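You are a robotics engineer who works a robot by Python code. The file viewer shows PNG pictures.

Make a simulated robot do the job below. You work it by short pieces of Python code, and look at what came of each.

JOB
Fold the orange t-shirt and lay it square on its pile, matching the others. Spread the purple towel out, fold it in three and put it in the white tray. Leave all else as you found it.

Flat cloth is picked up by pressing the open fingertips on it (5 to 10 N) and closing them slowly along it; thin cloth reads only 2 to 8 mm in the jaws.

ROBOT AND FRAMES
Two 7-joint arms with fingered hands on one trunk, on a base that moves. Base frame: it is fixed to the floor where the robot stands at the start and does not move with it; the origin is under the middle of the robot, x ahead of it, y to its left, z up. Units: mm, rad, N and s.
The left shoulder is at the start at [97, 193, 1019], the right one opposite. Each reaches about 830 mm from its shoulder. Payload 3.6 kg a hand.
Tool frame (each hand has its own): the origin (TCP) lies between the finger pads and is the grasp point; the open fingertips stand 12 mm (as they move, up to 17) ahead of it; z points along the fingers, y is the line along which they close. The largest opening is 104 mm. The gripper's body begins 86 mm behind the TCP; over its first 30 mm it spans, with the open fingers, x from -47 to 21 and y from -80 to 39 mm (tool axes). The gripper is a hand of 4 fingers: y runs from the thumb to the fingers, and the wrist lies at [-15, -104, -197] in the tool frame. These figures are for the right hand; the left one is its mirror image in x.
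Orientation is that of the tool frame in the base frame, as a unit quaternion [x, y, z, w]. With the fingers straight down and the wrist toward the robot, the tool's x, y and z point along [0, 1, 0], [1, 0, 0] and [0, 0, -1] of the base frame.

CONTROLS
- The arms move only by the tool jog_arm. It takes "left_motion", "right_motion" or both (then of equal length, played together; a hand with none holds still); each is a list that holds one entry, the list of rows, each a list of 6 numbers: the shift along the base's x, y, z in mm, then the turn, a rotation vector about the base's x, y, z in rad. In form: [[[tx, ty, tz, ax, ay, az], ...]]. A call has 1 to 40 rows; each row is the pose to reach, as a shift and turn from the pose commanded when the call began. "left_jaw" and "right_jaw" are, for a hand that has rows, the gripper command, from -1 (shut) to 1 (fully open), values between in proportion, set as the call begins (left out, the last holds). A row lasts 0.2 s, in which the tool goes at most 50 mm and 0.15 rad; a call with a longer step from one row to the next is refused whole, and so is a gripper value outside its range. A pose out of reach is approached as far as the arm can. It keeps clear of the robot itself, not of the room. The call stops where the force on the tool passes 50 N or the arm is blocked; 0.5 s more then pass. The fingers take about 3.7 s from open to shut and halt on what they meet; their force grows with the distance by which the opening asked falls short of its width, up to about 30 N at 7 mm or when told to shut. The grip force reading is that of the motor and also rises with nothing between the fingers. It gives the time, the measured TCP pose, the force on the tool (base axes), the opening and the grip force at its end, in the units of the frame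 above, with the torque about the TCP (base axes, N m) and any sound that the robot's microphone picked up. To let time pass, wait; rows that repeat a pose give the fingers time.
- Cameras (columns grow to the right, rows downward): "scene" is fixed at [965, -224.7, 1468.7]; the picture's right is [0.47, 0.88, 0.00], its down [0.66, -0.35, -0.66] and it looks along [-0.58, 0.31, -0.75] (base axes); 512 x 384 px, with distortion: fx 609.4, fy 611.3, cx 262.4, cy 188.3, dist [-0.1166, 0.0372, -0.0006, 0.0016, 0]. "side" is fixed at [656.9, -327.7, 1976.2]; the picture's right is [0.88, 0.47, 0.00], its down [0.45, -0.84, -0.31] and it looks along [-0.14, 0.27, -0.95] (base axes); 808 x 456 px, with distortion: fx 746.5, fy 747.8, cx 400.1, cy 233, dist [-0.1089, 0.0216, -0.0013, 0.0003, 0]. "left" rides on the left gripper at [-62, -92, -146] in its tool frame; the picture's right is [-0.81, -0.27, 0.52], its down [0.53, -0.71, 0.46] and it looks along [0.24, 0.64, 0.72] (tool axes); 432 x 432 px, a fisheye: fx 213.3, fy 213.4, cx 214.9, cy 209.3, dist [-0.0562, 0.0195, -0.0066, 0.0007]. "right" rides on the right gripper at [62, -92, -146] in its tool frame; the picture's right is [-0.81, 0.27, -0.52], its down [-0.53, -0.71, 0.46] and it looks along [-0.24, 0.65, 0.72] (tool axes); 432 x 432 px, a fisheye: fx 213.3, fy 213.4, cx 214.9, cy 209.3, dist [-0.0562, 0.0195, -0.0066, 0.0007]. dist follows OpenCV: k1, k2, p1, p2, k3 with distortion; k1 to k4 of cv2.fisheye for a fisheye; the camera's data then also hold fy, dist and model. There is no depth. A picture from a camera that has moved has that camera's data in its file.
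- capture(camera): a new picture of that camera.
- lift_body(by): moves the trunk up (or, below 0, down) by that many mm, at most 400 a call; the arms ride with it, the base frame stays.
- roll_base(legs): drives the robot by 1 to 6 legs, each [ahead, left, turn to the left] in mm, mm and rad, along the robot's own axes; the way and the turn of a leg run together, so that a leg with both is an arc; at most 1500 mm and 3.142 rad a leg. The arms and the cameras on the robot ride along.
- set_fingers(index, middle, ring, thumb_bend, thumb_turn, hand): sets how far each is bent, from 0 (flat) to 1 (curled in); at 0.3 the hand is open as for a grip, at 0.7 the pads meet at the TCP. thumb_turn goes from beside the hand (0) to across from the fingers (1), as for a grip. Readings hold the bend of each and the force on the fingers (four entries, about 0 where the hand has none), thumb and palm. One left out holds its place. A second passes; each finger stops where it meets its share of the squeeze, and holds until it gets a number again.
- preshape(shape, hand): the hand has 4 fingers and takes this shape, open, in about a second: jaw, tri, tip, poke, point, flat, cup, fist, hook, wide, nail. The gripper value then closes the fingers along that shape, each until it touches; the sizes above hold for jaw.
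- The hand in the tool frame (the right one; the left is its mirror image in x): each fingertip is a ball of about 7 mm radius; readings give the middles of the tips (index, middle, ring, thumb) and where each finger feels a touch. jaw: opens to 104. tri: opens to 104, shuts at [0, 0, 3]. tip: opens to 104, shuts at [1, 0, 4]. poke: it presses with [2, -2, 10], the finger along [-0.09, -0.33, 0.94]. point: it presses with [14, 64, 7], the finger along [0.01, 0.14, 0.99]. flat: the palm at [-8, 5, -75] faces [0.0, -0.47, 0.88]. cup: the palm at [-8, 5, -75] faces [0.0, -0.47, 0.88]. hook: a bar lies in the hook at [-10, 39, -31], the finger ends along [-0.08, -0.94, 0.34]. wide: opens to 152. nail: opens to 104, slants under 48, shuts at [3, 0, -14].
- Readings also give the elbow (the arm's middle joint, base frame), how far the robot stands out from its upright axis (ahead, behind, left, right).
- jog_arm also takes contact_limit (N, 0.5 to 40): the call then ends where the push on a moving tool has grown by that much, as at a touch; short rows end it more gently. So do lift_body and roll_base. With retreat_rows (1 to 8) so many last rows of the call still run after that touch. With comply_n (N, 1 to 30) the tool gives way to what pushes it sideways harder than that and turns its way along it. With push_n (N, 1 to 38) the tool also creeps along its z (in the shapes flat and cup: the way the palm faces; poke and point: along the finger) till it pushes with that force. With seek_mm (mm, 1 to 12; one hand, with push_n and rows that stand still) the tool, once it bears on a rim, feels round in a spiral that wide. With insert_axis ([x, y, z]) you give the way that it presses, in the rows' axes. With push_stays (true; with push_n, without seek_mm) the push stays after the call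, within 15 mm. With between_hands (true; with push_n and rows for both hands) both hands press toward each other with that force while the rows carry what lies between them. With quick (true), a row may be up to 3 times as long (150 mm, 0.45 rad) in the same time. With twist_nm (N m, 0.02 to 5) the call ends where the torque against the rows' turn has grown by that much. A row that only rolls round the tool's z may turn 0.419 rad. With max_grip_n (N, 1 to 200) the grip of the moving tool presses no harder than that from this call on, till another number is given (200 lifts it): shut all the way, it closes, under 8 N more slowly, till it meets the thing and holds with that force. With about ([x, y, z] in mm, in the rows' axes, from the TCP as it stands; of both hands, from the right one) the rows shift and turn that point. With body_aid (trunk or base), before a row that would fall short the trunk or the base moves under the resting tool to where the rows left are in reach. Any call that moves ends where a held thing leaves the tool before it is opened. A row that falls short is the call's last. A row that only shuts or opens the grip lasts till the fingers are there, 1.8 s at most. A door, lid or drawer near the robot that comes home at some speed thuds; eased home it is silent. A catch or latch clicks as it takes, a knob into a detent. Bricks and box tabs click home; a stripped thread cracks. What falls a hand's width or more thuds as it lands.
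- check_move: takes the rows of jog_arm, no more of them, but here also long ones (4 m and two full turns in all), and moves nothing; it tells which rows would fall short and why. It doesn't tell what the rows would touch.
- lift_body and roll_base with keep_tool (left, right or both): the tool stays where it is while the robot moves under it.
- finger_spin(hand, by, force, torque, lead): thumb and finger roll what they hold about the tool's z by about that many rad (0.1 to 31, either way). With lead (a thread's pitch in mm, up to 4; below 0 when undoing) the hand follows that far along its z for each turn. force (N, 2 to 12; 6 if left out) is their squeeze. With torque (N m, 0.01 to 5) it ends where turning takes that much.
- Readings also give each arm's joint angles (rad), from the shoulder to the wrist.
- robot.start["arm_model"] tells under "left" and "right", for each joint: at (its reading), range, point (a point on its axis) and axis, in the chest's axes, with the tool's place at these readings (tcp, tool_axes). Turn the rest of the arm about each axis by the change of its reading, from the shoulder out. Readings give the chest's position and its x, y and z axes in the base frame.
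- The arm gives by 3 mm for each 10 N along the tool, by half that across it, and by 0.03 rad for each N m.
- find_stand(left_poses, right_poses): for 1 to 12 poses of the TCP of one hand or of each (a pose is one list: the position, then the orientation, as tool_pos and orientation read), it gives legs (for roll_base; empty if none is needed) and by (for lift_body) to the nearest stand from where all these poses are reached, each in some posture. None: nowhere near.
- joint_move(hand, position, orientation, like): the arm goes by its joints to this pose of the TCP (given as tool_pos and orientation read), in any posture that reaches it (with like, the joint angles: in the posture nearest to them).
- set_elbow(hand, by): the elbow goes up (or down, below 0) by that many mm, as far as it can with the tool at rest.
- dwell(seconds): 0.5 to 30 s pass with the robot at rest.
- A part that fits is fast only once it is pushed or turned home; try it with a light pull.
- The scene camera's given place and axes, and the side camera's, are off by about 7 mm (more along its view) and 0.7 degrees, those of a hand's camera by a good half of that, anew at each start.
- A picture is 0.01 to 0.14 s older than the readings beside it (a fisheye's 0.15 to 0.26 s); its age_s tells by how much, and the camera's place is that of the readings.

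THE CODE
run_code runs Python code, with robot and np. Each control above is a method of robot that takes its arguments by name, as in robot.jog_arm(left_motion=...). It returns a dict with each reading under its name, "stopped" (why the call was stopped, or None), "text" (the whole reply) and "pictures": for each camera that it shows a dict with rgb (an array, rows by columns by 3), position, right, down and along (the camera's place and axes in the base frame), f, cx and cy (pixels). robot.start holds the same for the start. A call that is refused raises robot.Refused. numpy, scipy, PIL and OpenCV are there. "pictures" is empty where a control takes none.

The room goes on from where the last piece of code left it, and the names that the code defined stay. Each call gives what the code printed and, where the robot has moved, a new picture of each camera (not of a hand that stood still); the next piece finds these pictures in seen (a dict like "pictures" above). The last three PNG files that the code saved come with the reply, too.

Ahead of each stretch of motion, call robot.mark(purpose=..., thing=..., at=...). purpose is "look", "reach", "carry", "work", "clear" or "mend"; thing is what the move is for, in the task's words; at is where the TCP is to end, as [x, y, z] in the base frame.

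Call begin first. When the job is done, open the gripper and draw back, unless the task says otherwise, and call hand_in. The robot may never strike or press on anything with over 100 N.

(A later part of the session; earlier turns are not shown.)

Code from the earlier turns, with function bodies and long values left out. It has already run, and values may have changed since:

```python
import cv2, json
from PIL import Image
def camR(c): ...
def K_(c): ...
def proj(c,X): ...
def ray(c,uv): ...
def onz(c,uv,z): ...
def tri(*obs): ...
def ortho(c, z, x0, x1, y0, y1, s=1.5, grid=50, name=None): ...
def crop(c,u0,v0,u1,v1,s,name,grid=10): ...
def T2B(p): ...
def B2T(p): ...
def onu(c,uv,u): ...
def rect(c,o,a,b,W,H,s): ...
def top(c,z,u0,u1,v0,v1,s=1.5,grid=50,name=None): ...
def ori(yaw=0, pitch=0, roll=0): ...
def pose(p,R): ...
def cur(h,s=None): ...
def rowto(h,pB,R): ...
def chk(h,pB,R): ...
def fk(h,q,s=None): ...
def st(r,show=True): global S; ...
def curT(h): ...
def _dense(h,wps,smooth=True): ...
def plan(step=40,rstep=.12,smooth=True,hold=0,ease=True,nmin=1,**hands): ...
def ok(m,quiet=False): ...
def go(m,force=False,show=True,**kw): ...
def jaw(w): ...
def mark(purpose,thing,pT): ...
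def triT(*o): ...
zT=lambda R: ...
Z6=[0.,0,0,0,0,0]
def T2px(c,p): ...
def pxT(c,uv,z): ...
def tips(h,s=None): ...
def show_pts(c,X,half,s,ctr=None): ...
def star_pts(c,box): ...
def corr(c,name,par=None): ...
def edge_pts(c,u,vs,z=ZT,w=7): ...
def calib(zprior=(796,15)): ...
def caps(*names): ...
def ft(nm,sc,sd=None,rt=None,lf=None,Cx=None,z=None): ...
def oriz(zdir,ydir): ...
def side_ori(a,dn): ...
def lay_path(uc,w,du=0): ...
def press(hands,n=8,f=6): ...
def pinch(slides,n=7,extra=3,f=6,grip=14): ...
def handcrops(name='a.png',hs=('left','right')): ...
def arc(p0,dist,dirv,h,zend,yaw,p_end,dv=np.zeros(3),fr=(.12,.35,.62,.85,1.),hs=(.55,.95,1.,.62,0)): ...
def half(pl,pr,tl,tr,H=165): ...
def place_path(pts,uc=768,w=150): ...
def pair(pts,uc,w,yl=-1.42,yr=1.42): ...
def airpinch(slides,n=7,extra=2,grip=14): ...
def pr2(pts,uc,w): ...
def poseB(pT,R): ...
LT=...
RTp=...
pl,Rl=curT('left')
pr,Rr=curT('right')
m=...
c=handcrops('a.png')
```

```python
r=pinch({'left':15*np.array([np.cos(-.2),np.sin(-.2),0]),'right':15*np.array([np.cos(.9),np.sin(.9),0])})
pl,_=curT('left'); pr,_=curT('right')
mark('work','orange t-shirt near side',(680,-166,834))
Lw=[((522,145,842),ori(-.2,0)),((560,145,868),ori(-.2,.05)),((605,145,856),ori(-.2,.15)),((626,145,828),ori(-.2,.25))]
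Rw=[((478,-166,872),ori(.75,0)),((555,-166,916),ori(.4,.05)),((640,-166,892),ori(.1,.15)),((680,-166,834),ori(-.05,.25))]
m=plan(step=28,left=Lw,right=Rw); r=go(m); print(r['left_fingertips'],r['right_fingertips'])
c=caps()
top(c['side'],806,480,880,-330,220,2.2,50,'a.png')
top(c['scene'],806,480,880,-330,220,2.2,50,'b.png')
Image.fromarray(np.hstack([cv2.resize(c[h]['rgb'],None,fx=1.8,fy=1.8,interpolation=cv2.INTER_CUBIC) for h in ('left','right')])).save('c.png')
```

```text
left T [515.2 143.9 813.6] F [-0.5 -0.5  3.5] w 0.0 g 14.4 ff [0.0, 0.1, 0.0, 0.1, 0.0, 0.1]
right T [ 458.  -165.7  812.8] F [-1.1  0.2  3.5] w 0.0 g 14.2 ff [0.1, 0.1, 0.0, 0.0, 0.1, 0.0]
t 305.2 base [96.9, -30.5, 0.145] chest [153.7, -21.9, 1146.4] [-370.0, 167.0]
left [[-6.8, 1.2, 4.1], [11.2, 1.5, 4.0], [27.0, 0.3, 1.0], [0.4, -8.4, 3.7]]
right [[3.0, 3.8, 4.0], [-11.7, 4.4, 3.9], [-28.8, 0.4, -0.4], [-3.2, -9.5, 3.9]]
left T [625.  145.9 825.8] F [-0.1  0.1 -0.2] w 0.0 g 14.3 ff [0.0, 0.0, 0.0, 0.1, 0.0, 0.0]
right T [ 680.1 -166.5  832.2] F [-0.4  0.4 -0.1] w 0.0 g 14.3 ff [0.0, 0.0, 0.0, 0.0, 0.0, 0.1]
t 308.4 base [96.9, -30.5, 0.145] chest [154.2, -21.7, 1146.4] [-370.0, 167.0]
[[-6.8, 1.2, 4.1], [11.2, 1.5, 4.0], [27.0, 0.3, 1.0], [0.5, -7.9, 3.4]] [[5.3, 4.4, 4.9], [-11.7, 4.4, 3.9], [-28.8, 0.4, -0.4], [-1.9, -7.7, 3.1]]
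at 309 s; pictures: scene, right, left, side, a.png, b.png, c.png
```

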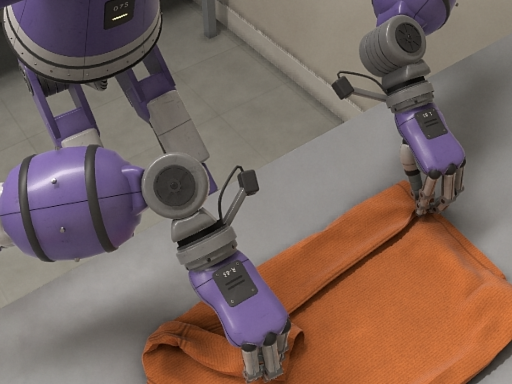

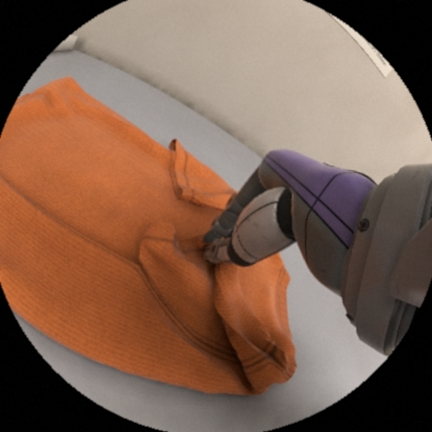

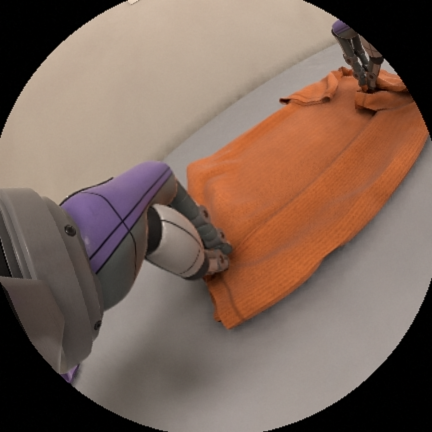

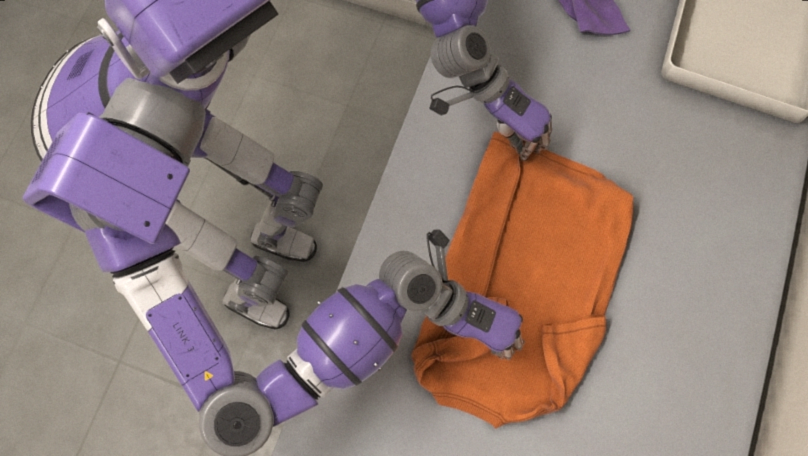

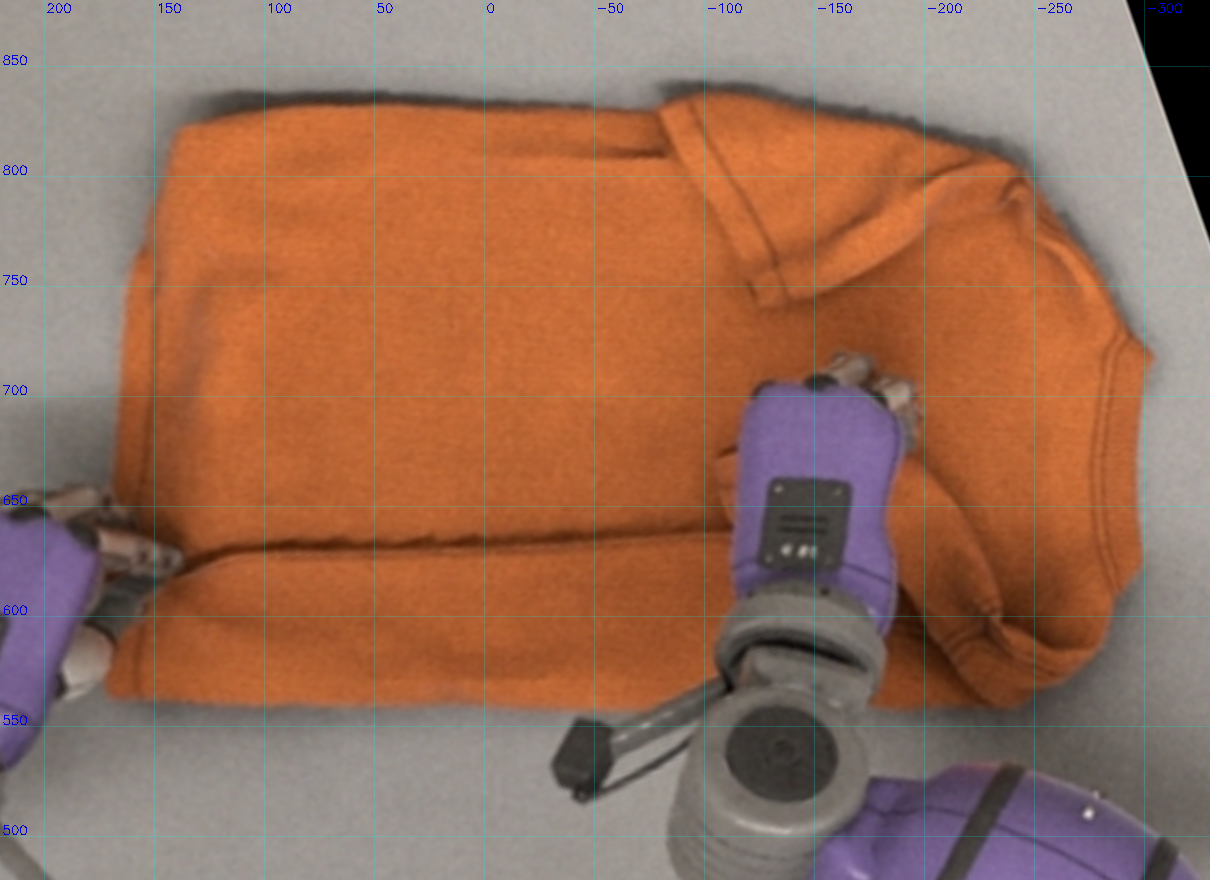

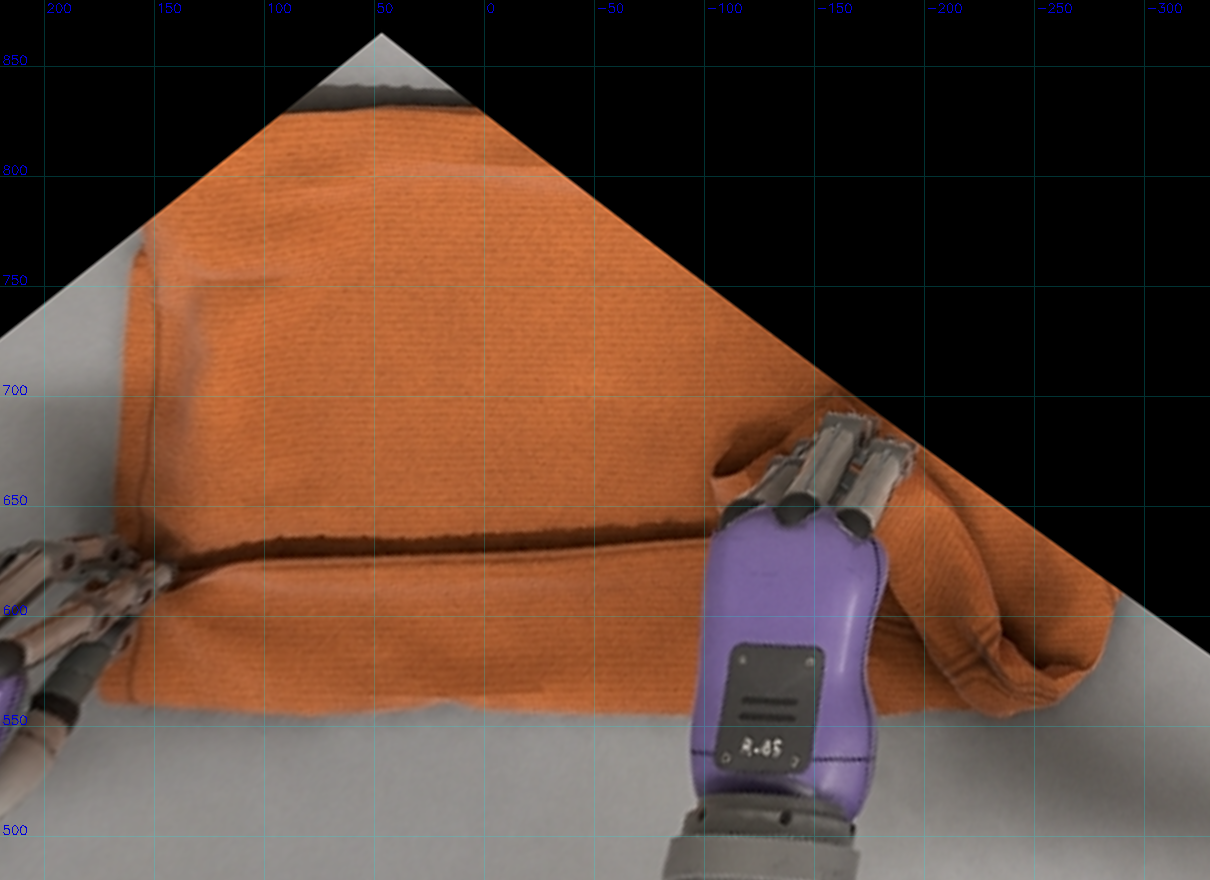

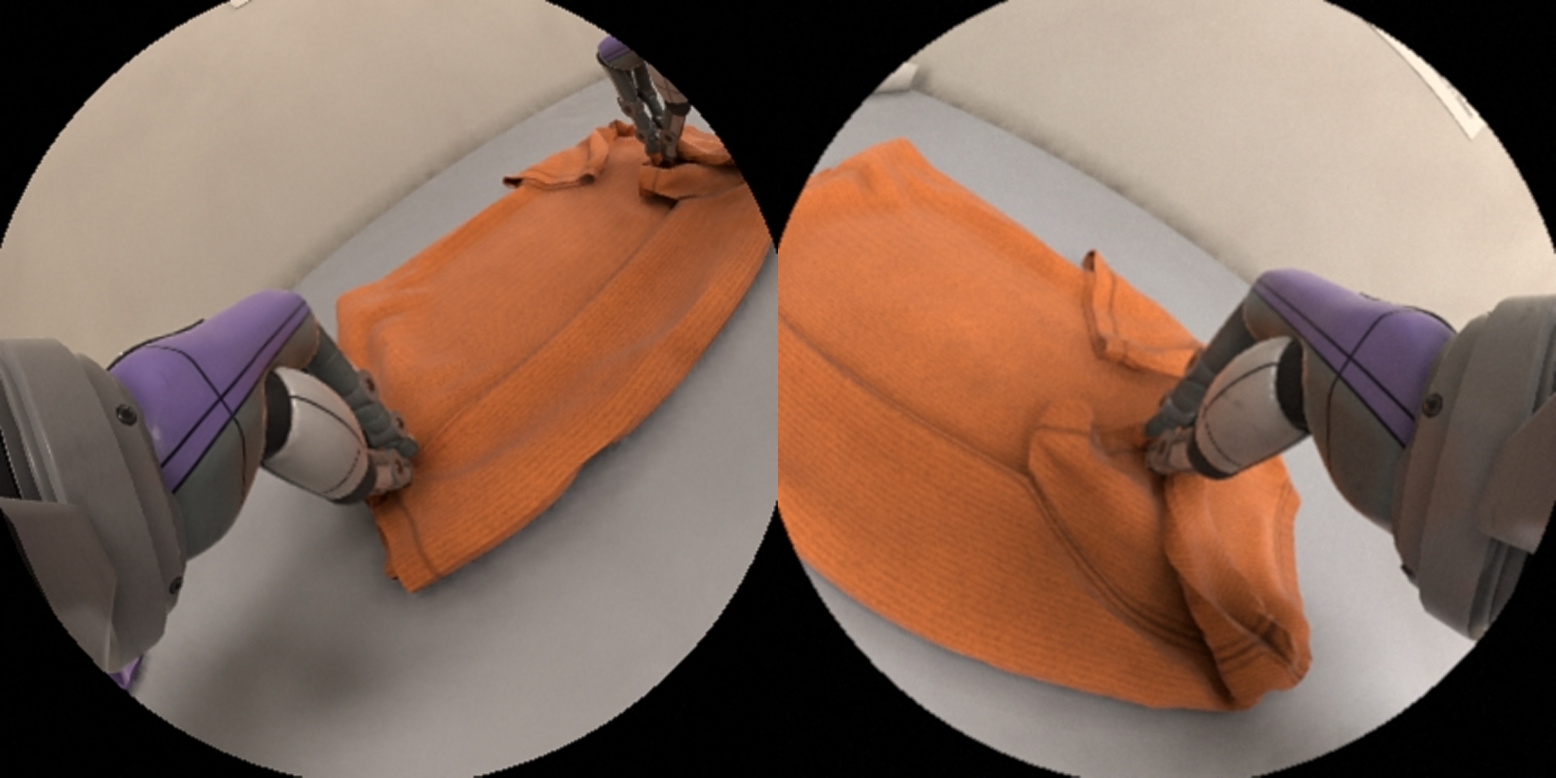

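```python
mark('work','orange t-shirt near side',(706,-168,828))
m=plan(step=14,left=[((649,146,824),ori(-.2,.25))],right=[((707,-168,828),ori(-.05,.25))]); r=go(m)
r=st(robot.jog_arm(left_motion=[[Z6]],right_motion=[[Z6]],left_jaw=jaw(30),right_jaw=jaw(30)),False)
pl,Rl=curT('left'); pr,Rr=curT('right')
mark('reach','orange t-shirt far sleeve and hem corner',(750,-150,880))
m=plan(step=40,left=[(pl+[-3,0,50],Rl),((730,140,905),ori(-.2,.1)),((815,125,880),ori(-.15,0))],
 right=[(pr+[-3,0,50],Rr),((725,-160,890),ori(.1,.1)),((750,-140,880),ori(.3,0))])
r=go(m,left_jaw=jaw(36),right_jaw=jaw(34))
c=caps()
top(c['side'],806,480,880,-330,220,2.2,50,'a.png')
top(c['right'],812,660,860,-260,-40,4.5,20,'b.png')
Image.fromarray(np.hstack([cv2.resize(c[h]['rgb'],None,fx=1.8,fy=1.8,interpolation=cv2.INTER_CUBIC) for h in ('left','right')])).save('c.png')
```

```text
left T [649.4 146.  824. ] F [-0.2 -0.4 -0.5] w 0.0 g 14.4 ff [0.1, 0.1, 0.1, 0.0, 0.0, 0.1]
right T [ 707.  -168.3  827.9] F [-0.4  0.3  0. ] w 0.0 g 13.7 ff [0.0, 0.0, 0.0, 0.0, 0.0, 0.0]
t 309.7 base [96.9, -30.5, 0.145] chest [154.2, -21.7, 1146.2] [-370.0, 167.0]
left T [815.1 124.6 880.4] F [-0.2 -0.2 -0.7] w 35.5 g 0.1 ff [0.0, 0.0, 0.1, 0.0, 0.0, 0.0]
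right T [ 750.5 -139.7  880.5] F [-0.7  0.1 -0.4] w 33.1 g 0.1 ff [0.0, 0.0, 0.0, 0.1, 0.0, 0.0]
t 312.8 base [96.9, -30.5, 0.145] chest [153.9, -21.8, 1147.2] [-370.0, 167.0]
at 313 s; pictures: scene, right, left, side, a.png, b.png, c.png
```

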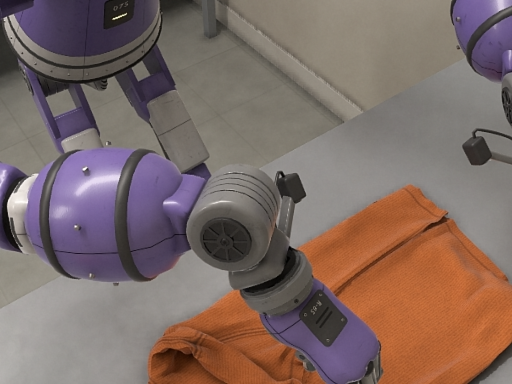

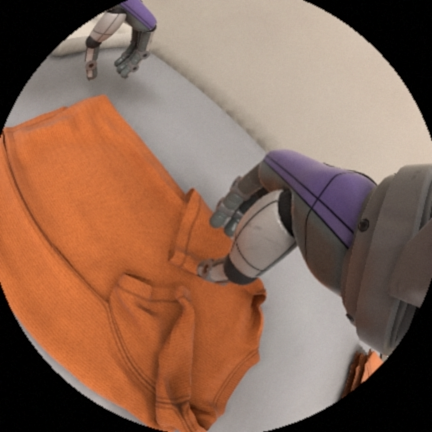

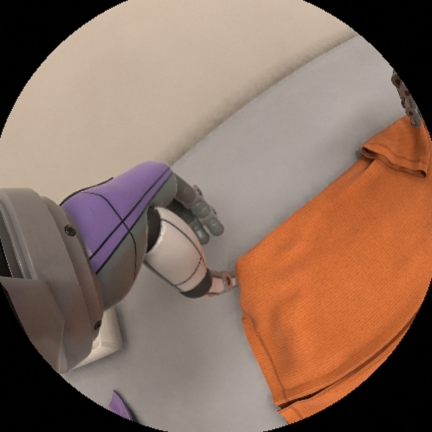

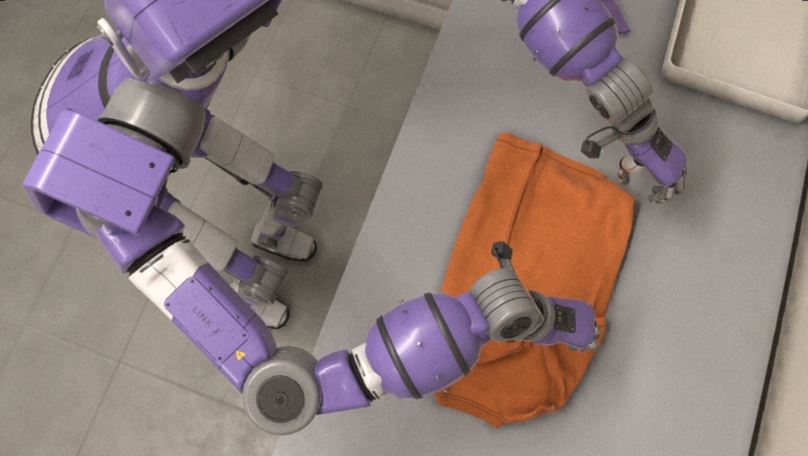

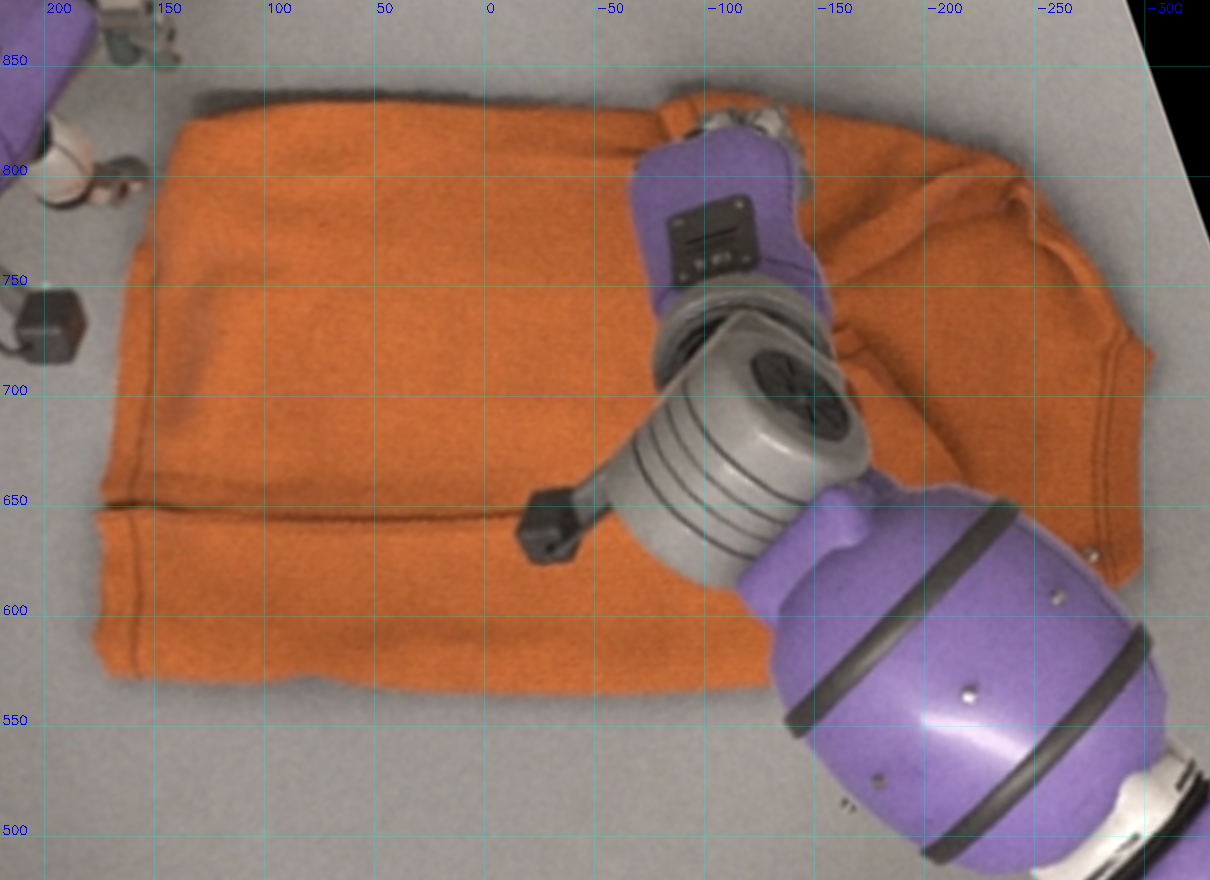

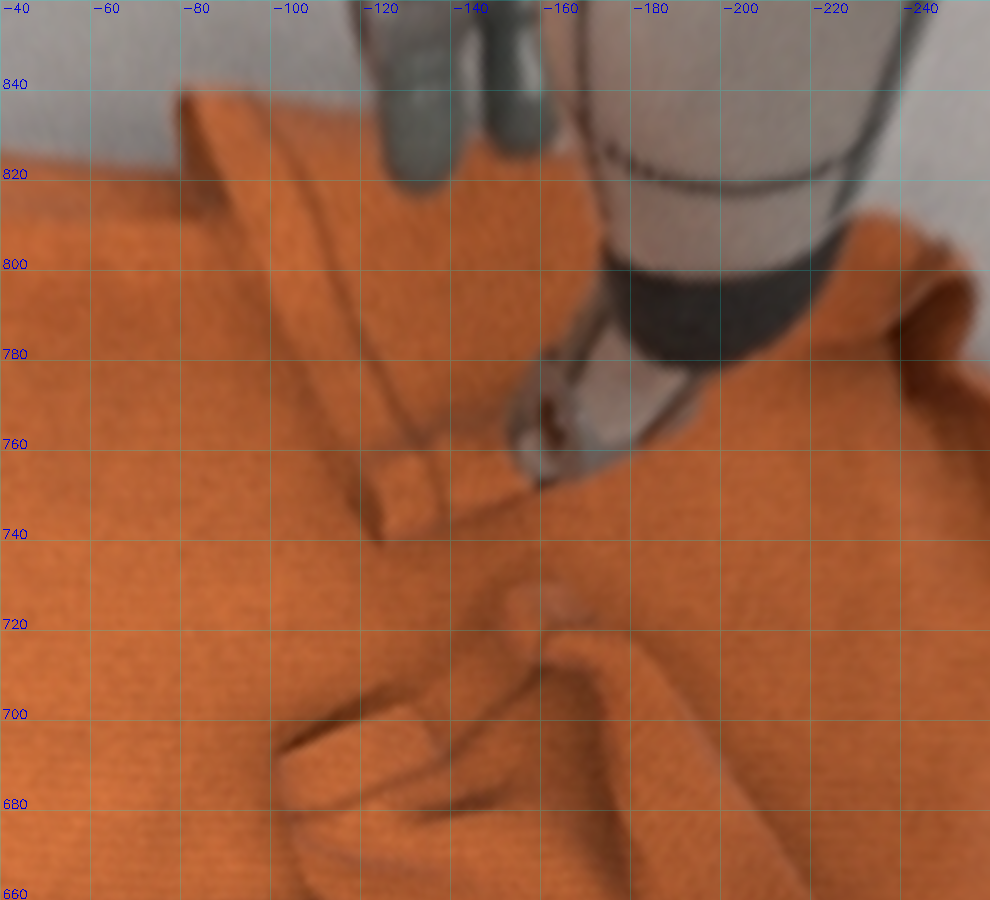

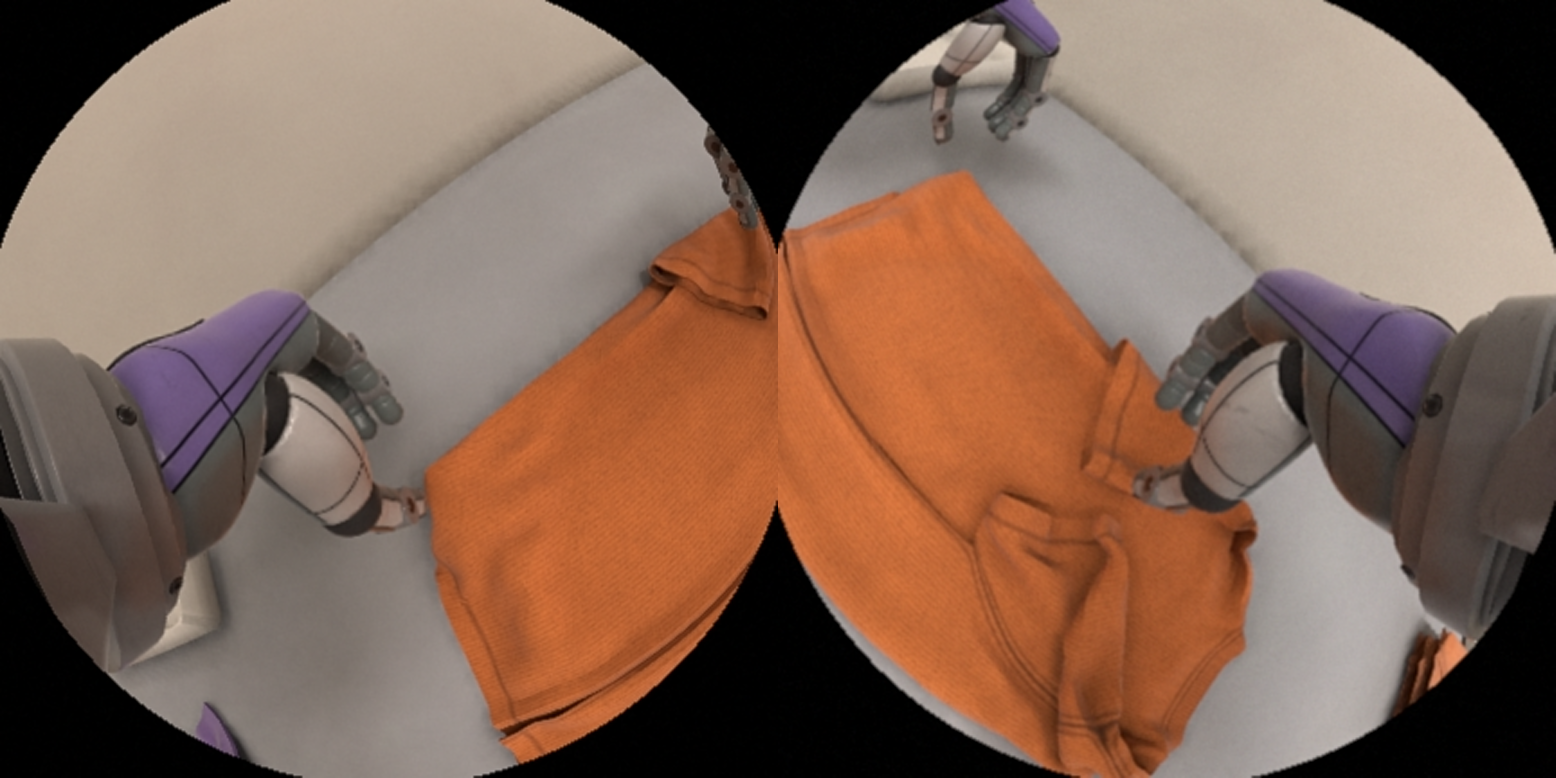

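```python
m=plan(step=25,left=[((820,119,826),ori(-.1,0))],right=[((763,-137,819),ori(.35,0))])
r=go(m,right_jaw=jaw(32)); r=press(['left'])
c=handcrops('a.png')
```

```text
left T [819.8 119.5 825.4] F [ 0.1 -0.3 -0.1] w 35.5 g 0.1 ff [0.0, 0.0, 0.0, 0.0, 0.1, 0.0]
right T [ 762.7 -137.3  818. ] F [-0.5  0.2  0.2] w 31.7 g 0.0 ff [0.0, 0.0, 0.1, 0.0, 0.0, 0.0]
t 314.2 base [96.9, -30.5, 0.145] chest [154.1, -21.7, 1146.3] [-370.0, 167.0]
left T [820.4 119.3 813.6] F [-0.7  0.3  6.5] w 36.8 g 0.1 ff [0.0, 0.0, 0.0, 0.0, 0.2, 0.0]
right T [ 762.3 -137.6  818.2] F [-0.3  0.2  0.2] w 31.7 g 0.1 ff [0.1, 0.0, 0.0, 0.0, 0.1, 0.1]
t 315.9 base [96.9, -30.4, 0.145] chest [153.6, -21.8, 1146.4] [-370.0, 167.0]
at 316 s; pictures: scene, right, left, side, a.png
```

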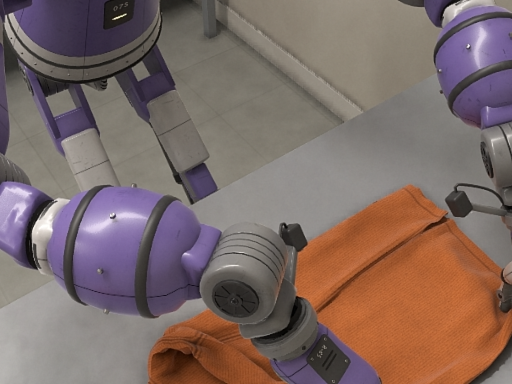

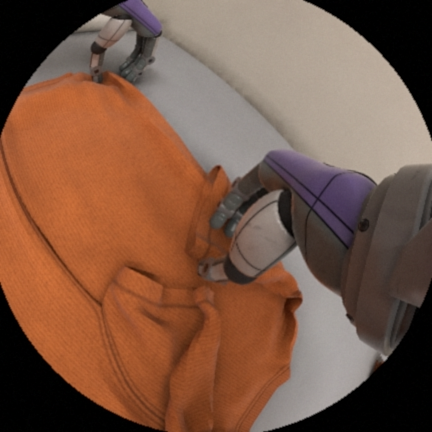

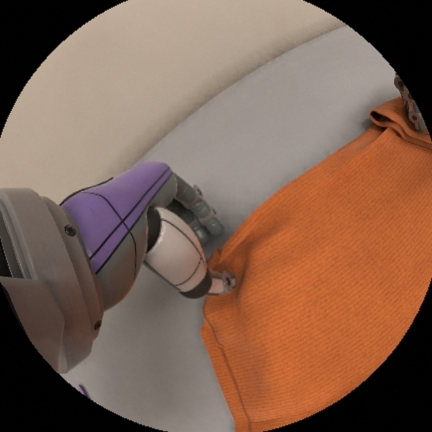

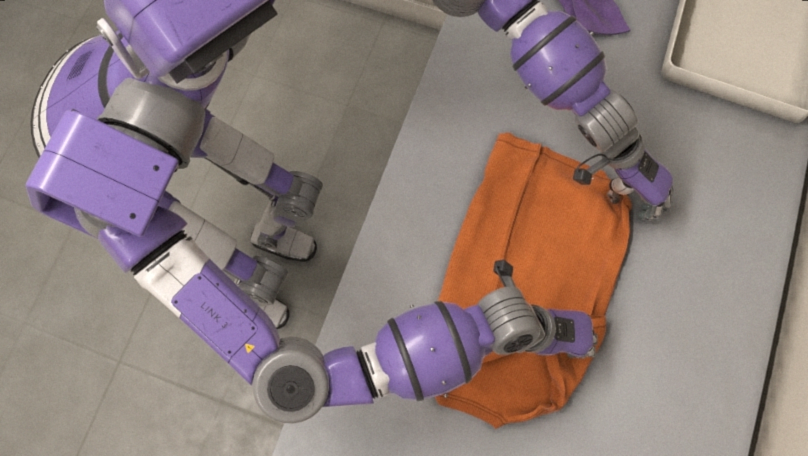

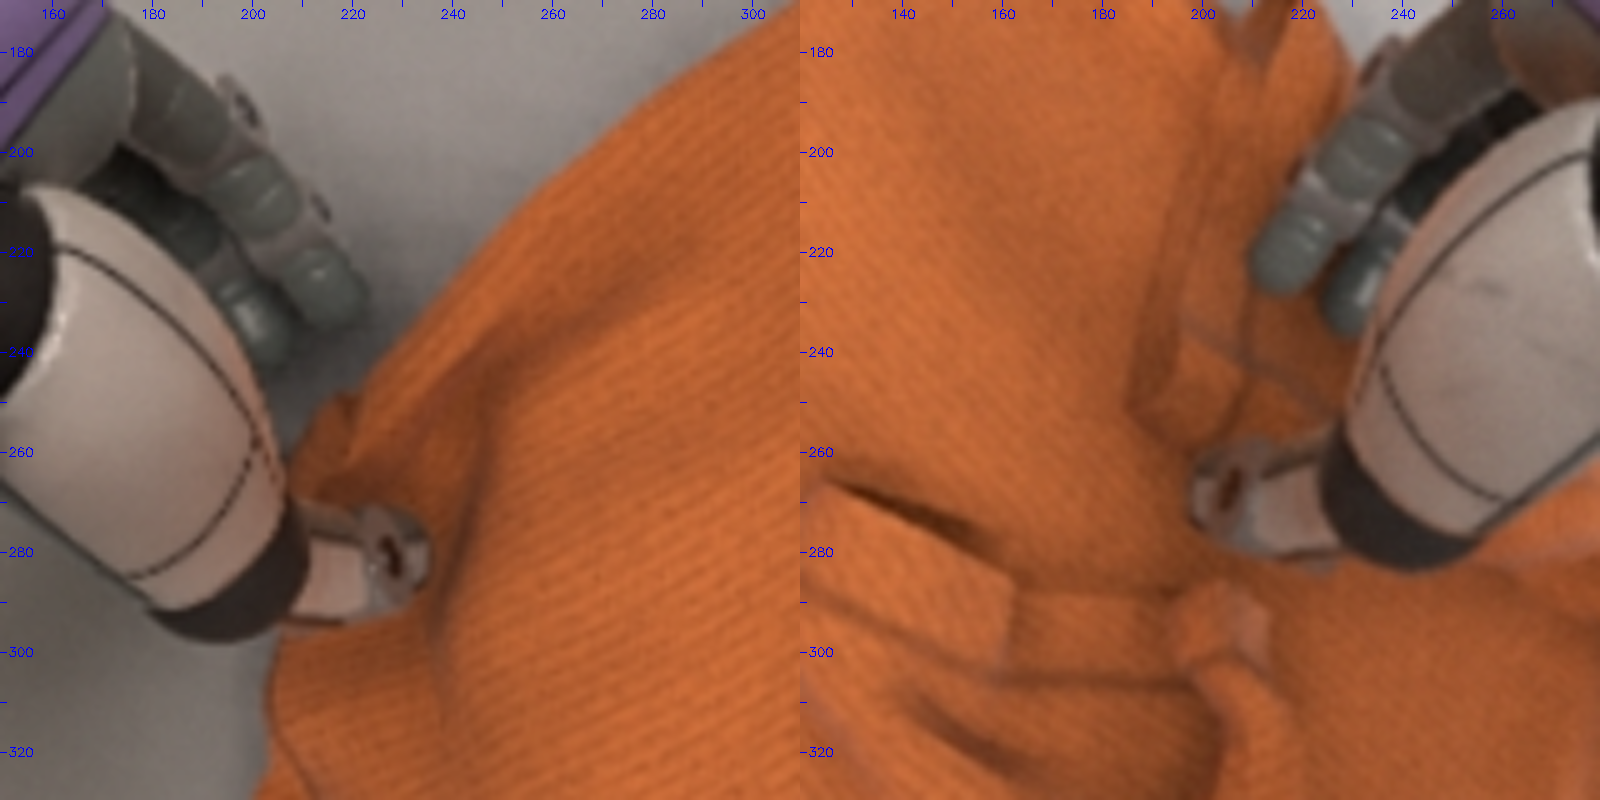

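```python
r=pinch({'left':-15*np.array([np.cos(-.1),np.sin(-.1),0])})
r=airpinch({'right':7*np.array([np.cos(.35),np.sin(.35),0])})
mark('work','orange t-shirt far side',(625,-160,840))
Lw=[((802,122,842),ori(-.1,0)),((765,124,868),ori(-.1,-.05)),((718,126,858),ori(-.1,-.12)),((692,128,828),ori(-.1,-.2))]
Rw=[((760,-138,866),ori(.35,0)),((712,-148,898),ori(.3,-.05)),((658,-156,878),ori(.25,-.12)),((625,-160,840),ori(.2,-.2))]
m=plan(step=26,left=Lw,right=Rw); r=go(m); print(r['left_fingertips'],r['right_fingertips'])
c=caps()
top(c['side'],806,480,880,-330,220,2.2,50,'a.png')
top(c['scene'],806,480,880,-330,220,2.2,50,'b.png')
Image.fromarray(np.hstack([cv2.resize(c[h]['rgb'],None,fx=1.8,fy=1.8,interpolation=cv2.INTER_CUBIC) for h in ('left','right')])).save('c.png')
```

```text
left T [805.4 120.  813.9] F [-0.7  0.3  5.5] w 0.0 g 14.1 ff [0.0, 0.0, 0.0, 0.0, 0.0, 0.2]
right T [ 762.4 -137.4  818.4] F [-0.4  0.3  0.2] w 31.7 g 0.1 ff [0.0, 0.1, 0.0, 0.1, 0.0, 0.0]
t 318.4 base [96.9, -30.4, 0.145] chest [153.7, -21.8, 1146.3] [-370.0, 167.0]
left [[-7.1, 4.0, 4.5], [11.4, 0.7, 3.9], [27.3, -0.9, 0.1], [0.3, -10.3, 2.3]]
left T [805.6 120.3 814.2] F [-0.1  0.5  5.7] w 0.0 g 13.9 ff [0.0, 0.0, 0.1, 0.0, 0.1, 0.1]
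right T [ 769.5 -134.9  818. ] F [-0.6  0.1  0.5] w 0.0 g 13.8 ff [0.0, 0.0, 0.0, 0.0, 0.1, 0.1]
t 321.1 base [96.9, -30.5, 0.145] chest [153.7, -21.8, 1146.4] [-370.0, 167.0]
right [[2.4, 3.7, 4.3], [-11.5, 2.7, 3.9], [-27.2, -0.2, 0.3], [-1.6, -9.3, 4.4]]
left T [691.5 128.2 824.2] F [ 0.3 -0.6  0.4] w 0.0 g 14.3 ff [0.1, 0.0, 0.0, 0.1, 0.0, 0.0]
right T [ 625.1 -160.2  839.9] F [ 0.   0.3 -0.2] w 0.0 g 13.8 ff [0.0, 0.0, 0.0, 0.0, 0.1, 0.0]
t 323.7 base [96.9, -30.5, 0.145] chest [154.3, -21.7, 1145.8] [-370.0, 167.0]
[[-2.7, 4.0, 4.1], [11.0, 0.1, 5.0], [27.3, -0.9, 0.1], [1.1, -9.5, 2.7]] [[2.4, 3.7, 4.3], [-11.5, 2.7, 3.9], [-27.2, -0.2, 0.3], [-1.6, -9.3, 4.4]]
at 324 s; pictures: scene, right, left, side, a.png, b.png, c.png
```

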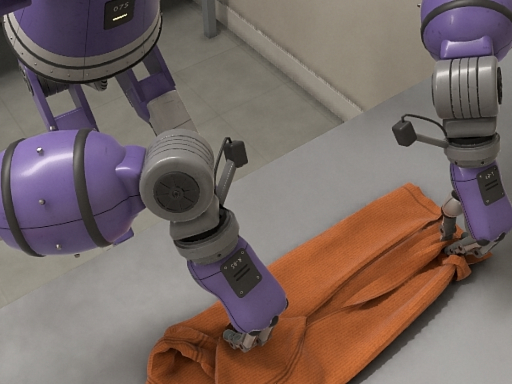

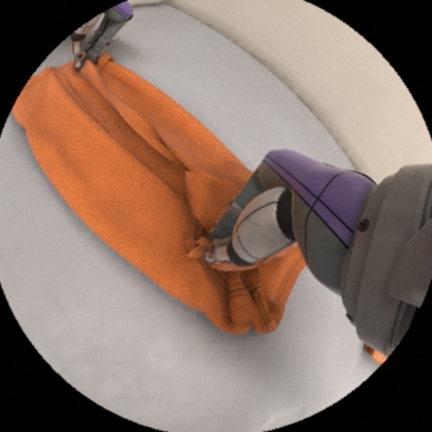

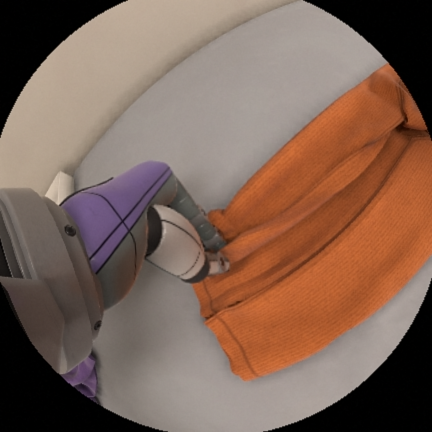

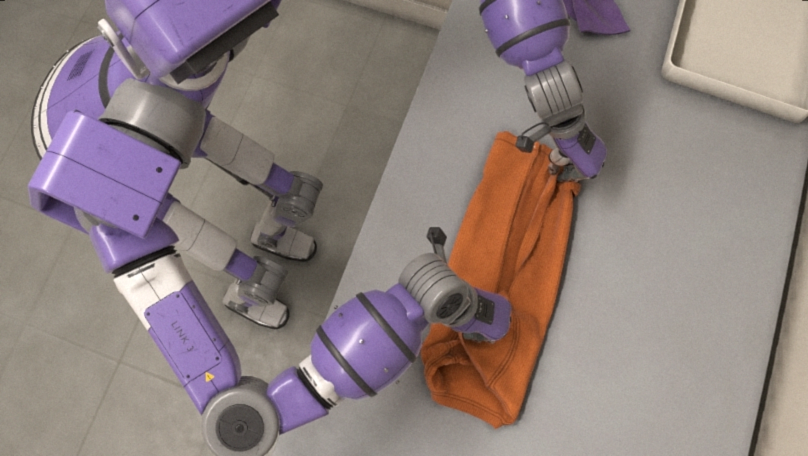

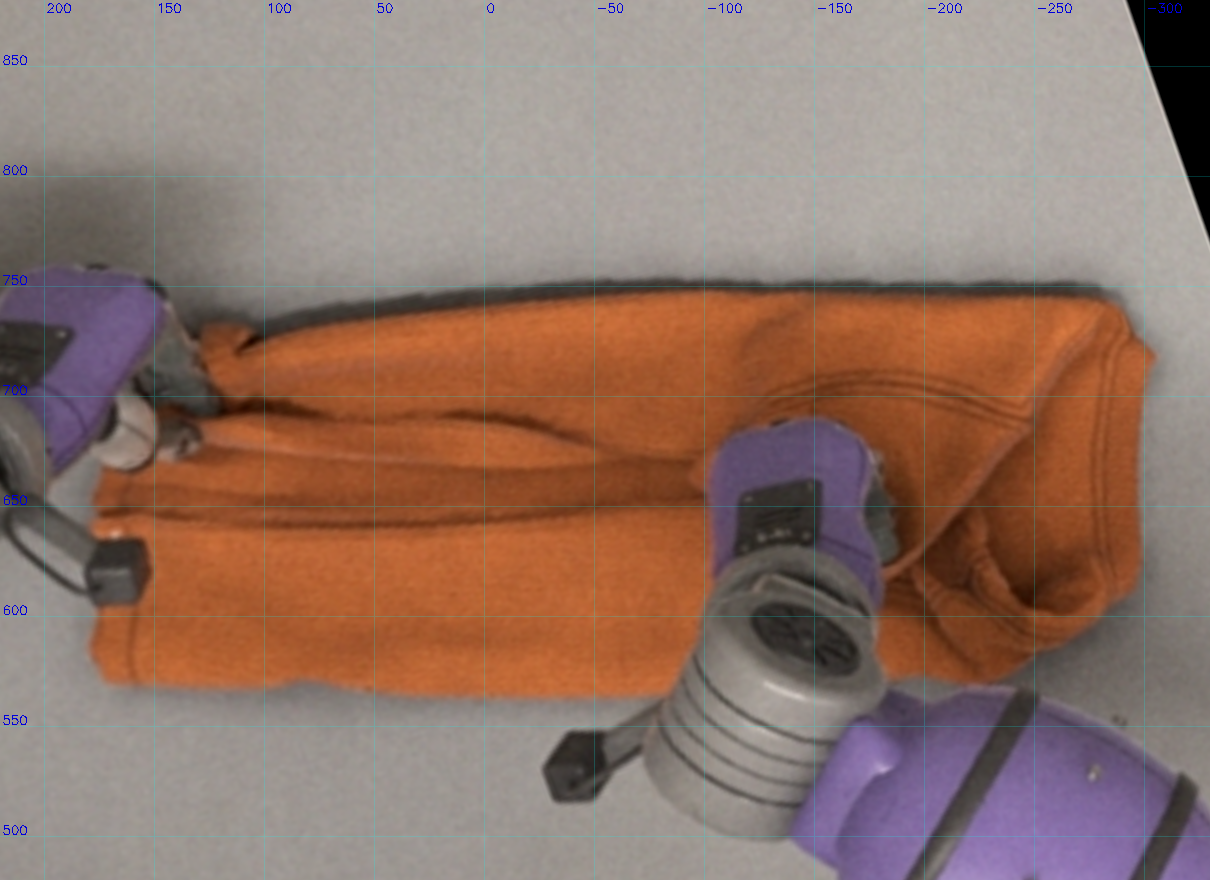

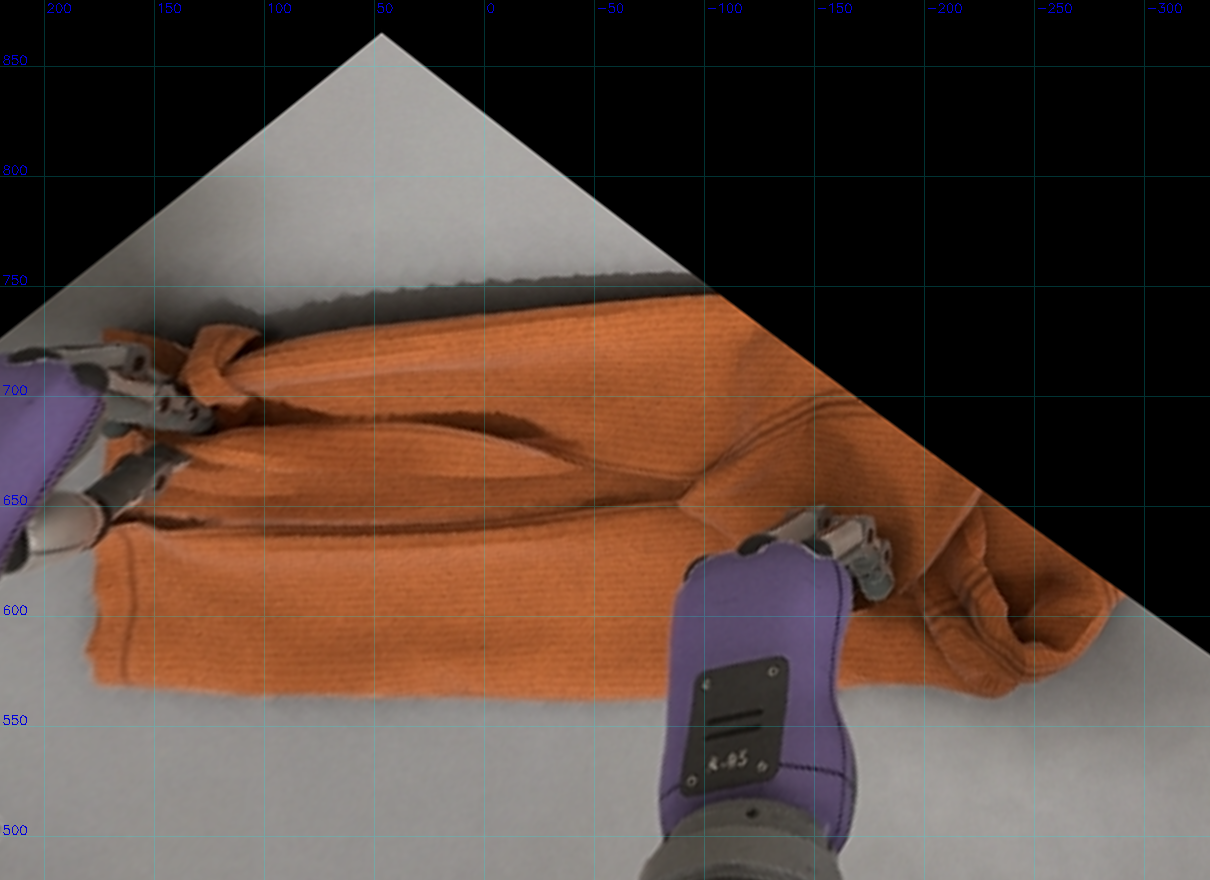

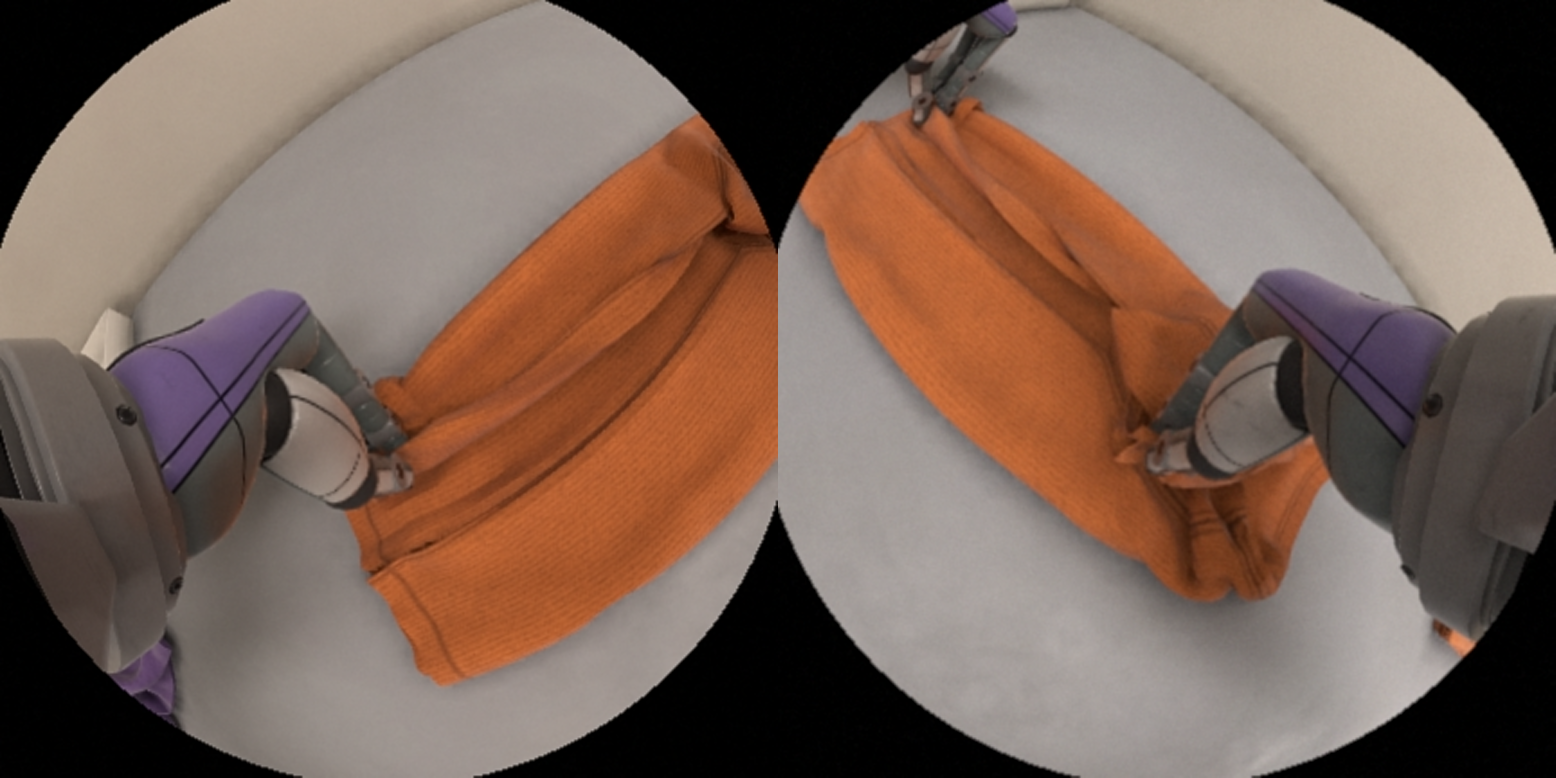

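```python
mark('work','orange t-shirt far side',(722,132,826))
m=plan(step=16,left=[((715,130,850),ori(-.1,-.1)),((752,131,850),ori(-.1,0)),((738,133,832),ori(-.1,-.1)),((722,134,824),ori(-.1,-.2))],
  right=[((628,-160,843),ori(.2,-.2)),((640,-160,845),ori(.2,-.2)),((638,-160,840),ori(.2,-.2)),((636,-160,836),ori(.2,-.2))]); r=go(m)
r=st(robot.jog_arm(left_motion=[[Z6]],right_motion=[[Z6]],left_jaw=jaw(28),right_jaw=jaw(28)),False)
pl,Rl=curT('left'); pr,Rr=curT('right')
mark('clear','orange t-shirt',(520,-370,930))
m=plan(step=42,rstep=.14,left=[(pl+[0,0,50],Rl),((745,170,920),ori(-.5,0)),((760,200,960),ori(-.9,0))],
 right=[(pr+[0,0,50],Rr),((570,-270,935),ori(.8,0)),((510,-375,930),ori(1.4,0))])
r=go(m,left_jaw=jaw(44),right_jaw=jaw(44))
c=caps()
top(c['side'],810,500,820,-330,220,2.6,50,'a.png')
top(c['scene'],810,500,820,-330,220,2.6,50,'b.png')
Image.fromarray(np.hstack([cv2.resize(c[h]['rgb'],None,fx=1.8,fy=1.8,interpolation=cv2.INTER_CUBIC) for h in ('left','right')])).save('c.png')
```

```text
left T [722.4 134.  823.4] F [ 0.5 -0.3  0.2] w 0.0 g 13.4 ff [0.0, 0.0, 0.0, 0.0, 0.0, 0.1]
right T [ 636.3 -160.   835.9] F [-0.1  0.5  0.1] w 0.0 g 14.2 ff [0.0, 0.0, 0.1, 0.0, 0.1, 0.1]
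t 326.1 base [96.9, -30.4, 0.145] chest [154.1, -21.7, 1146.7] [-370.0, 167.0]
left T [760.1 199.9 960.3] F [ 0.1 -0.2 -0.3] w 43.4 g 0.0 ff [0.0, 0.1, 0.1, 0.0, 0.0, 0.0]
right T [ 509.8 -375.3  929.9] F [-0.5  0.1 -0.1] w 42.6 g 0.1 ff [0.0, 0.0, 0.1, 0.0, 0.0, 0.0]
t 329.9 base [96.9, -30.5, 0.145] chest [154.2, -21.9, 1147.2] [-370.0, 167.0]
at 330 s; pictures: scene, right, left, side, a.png, b.png, c.png
```

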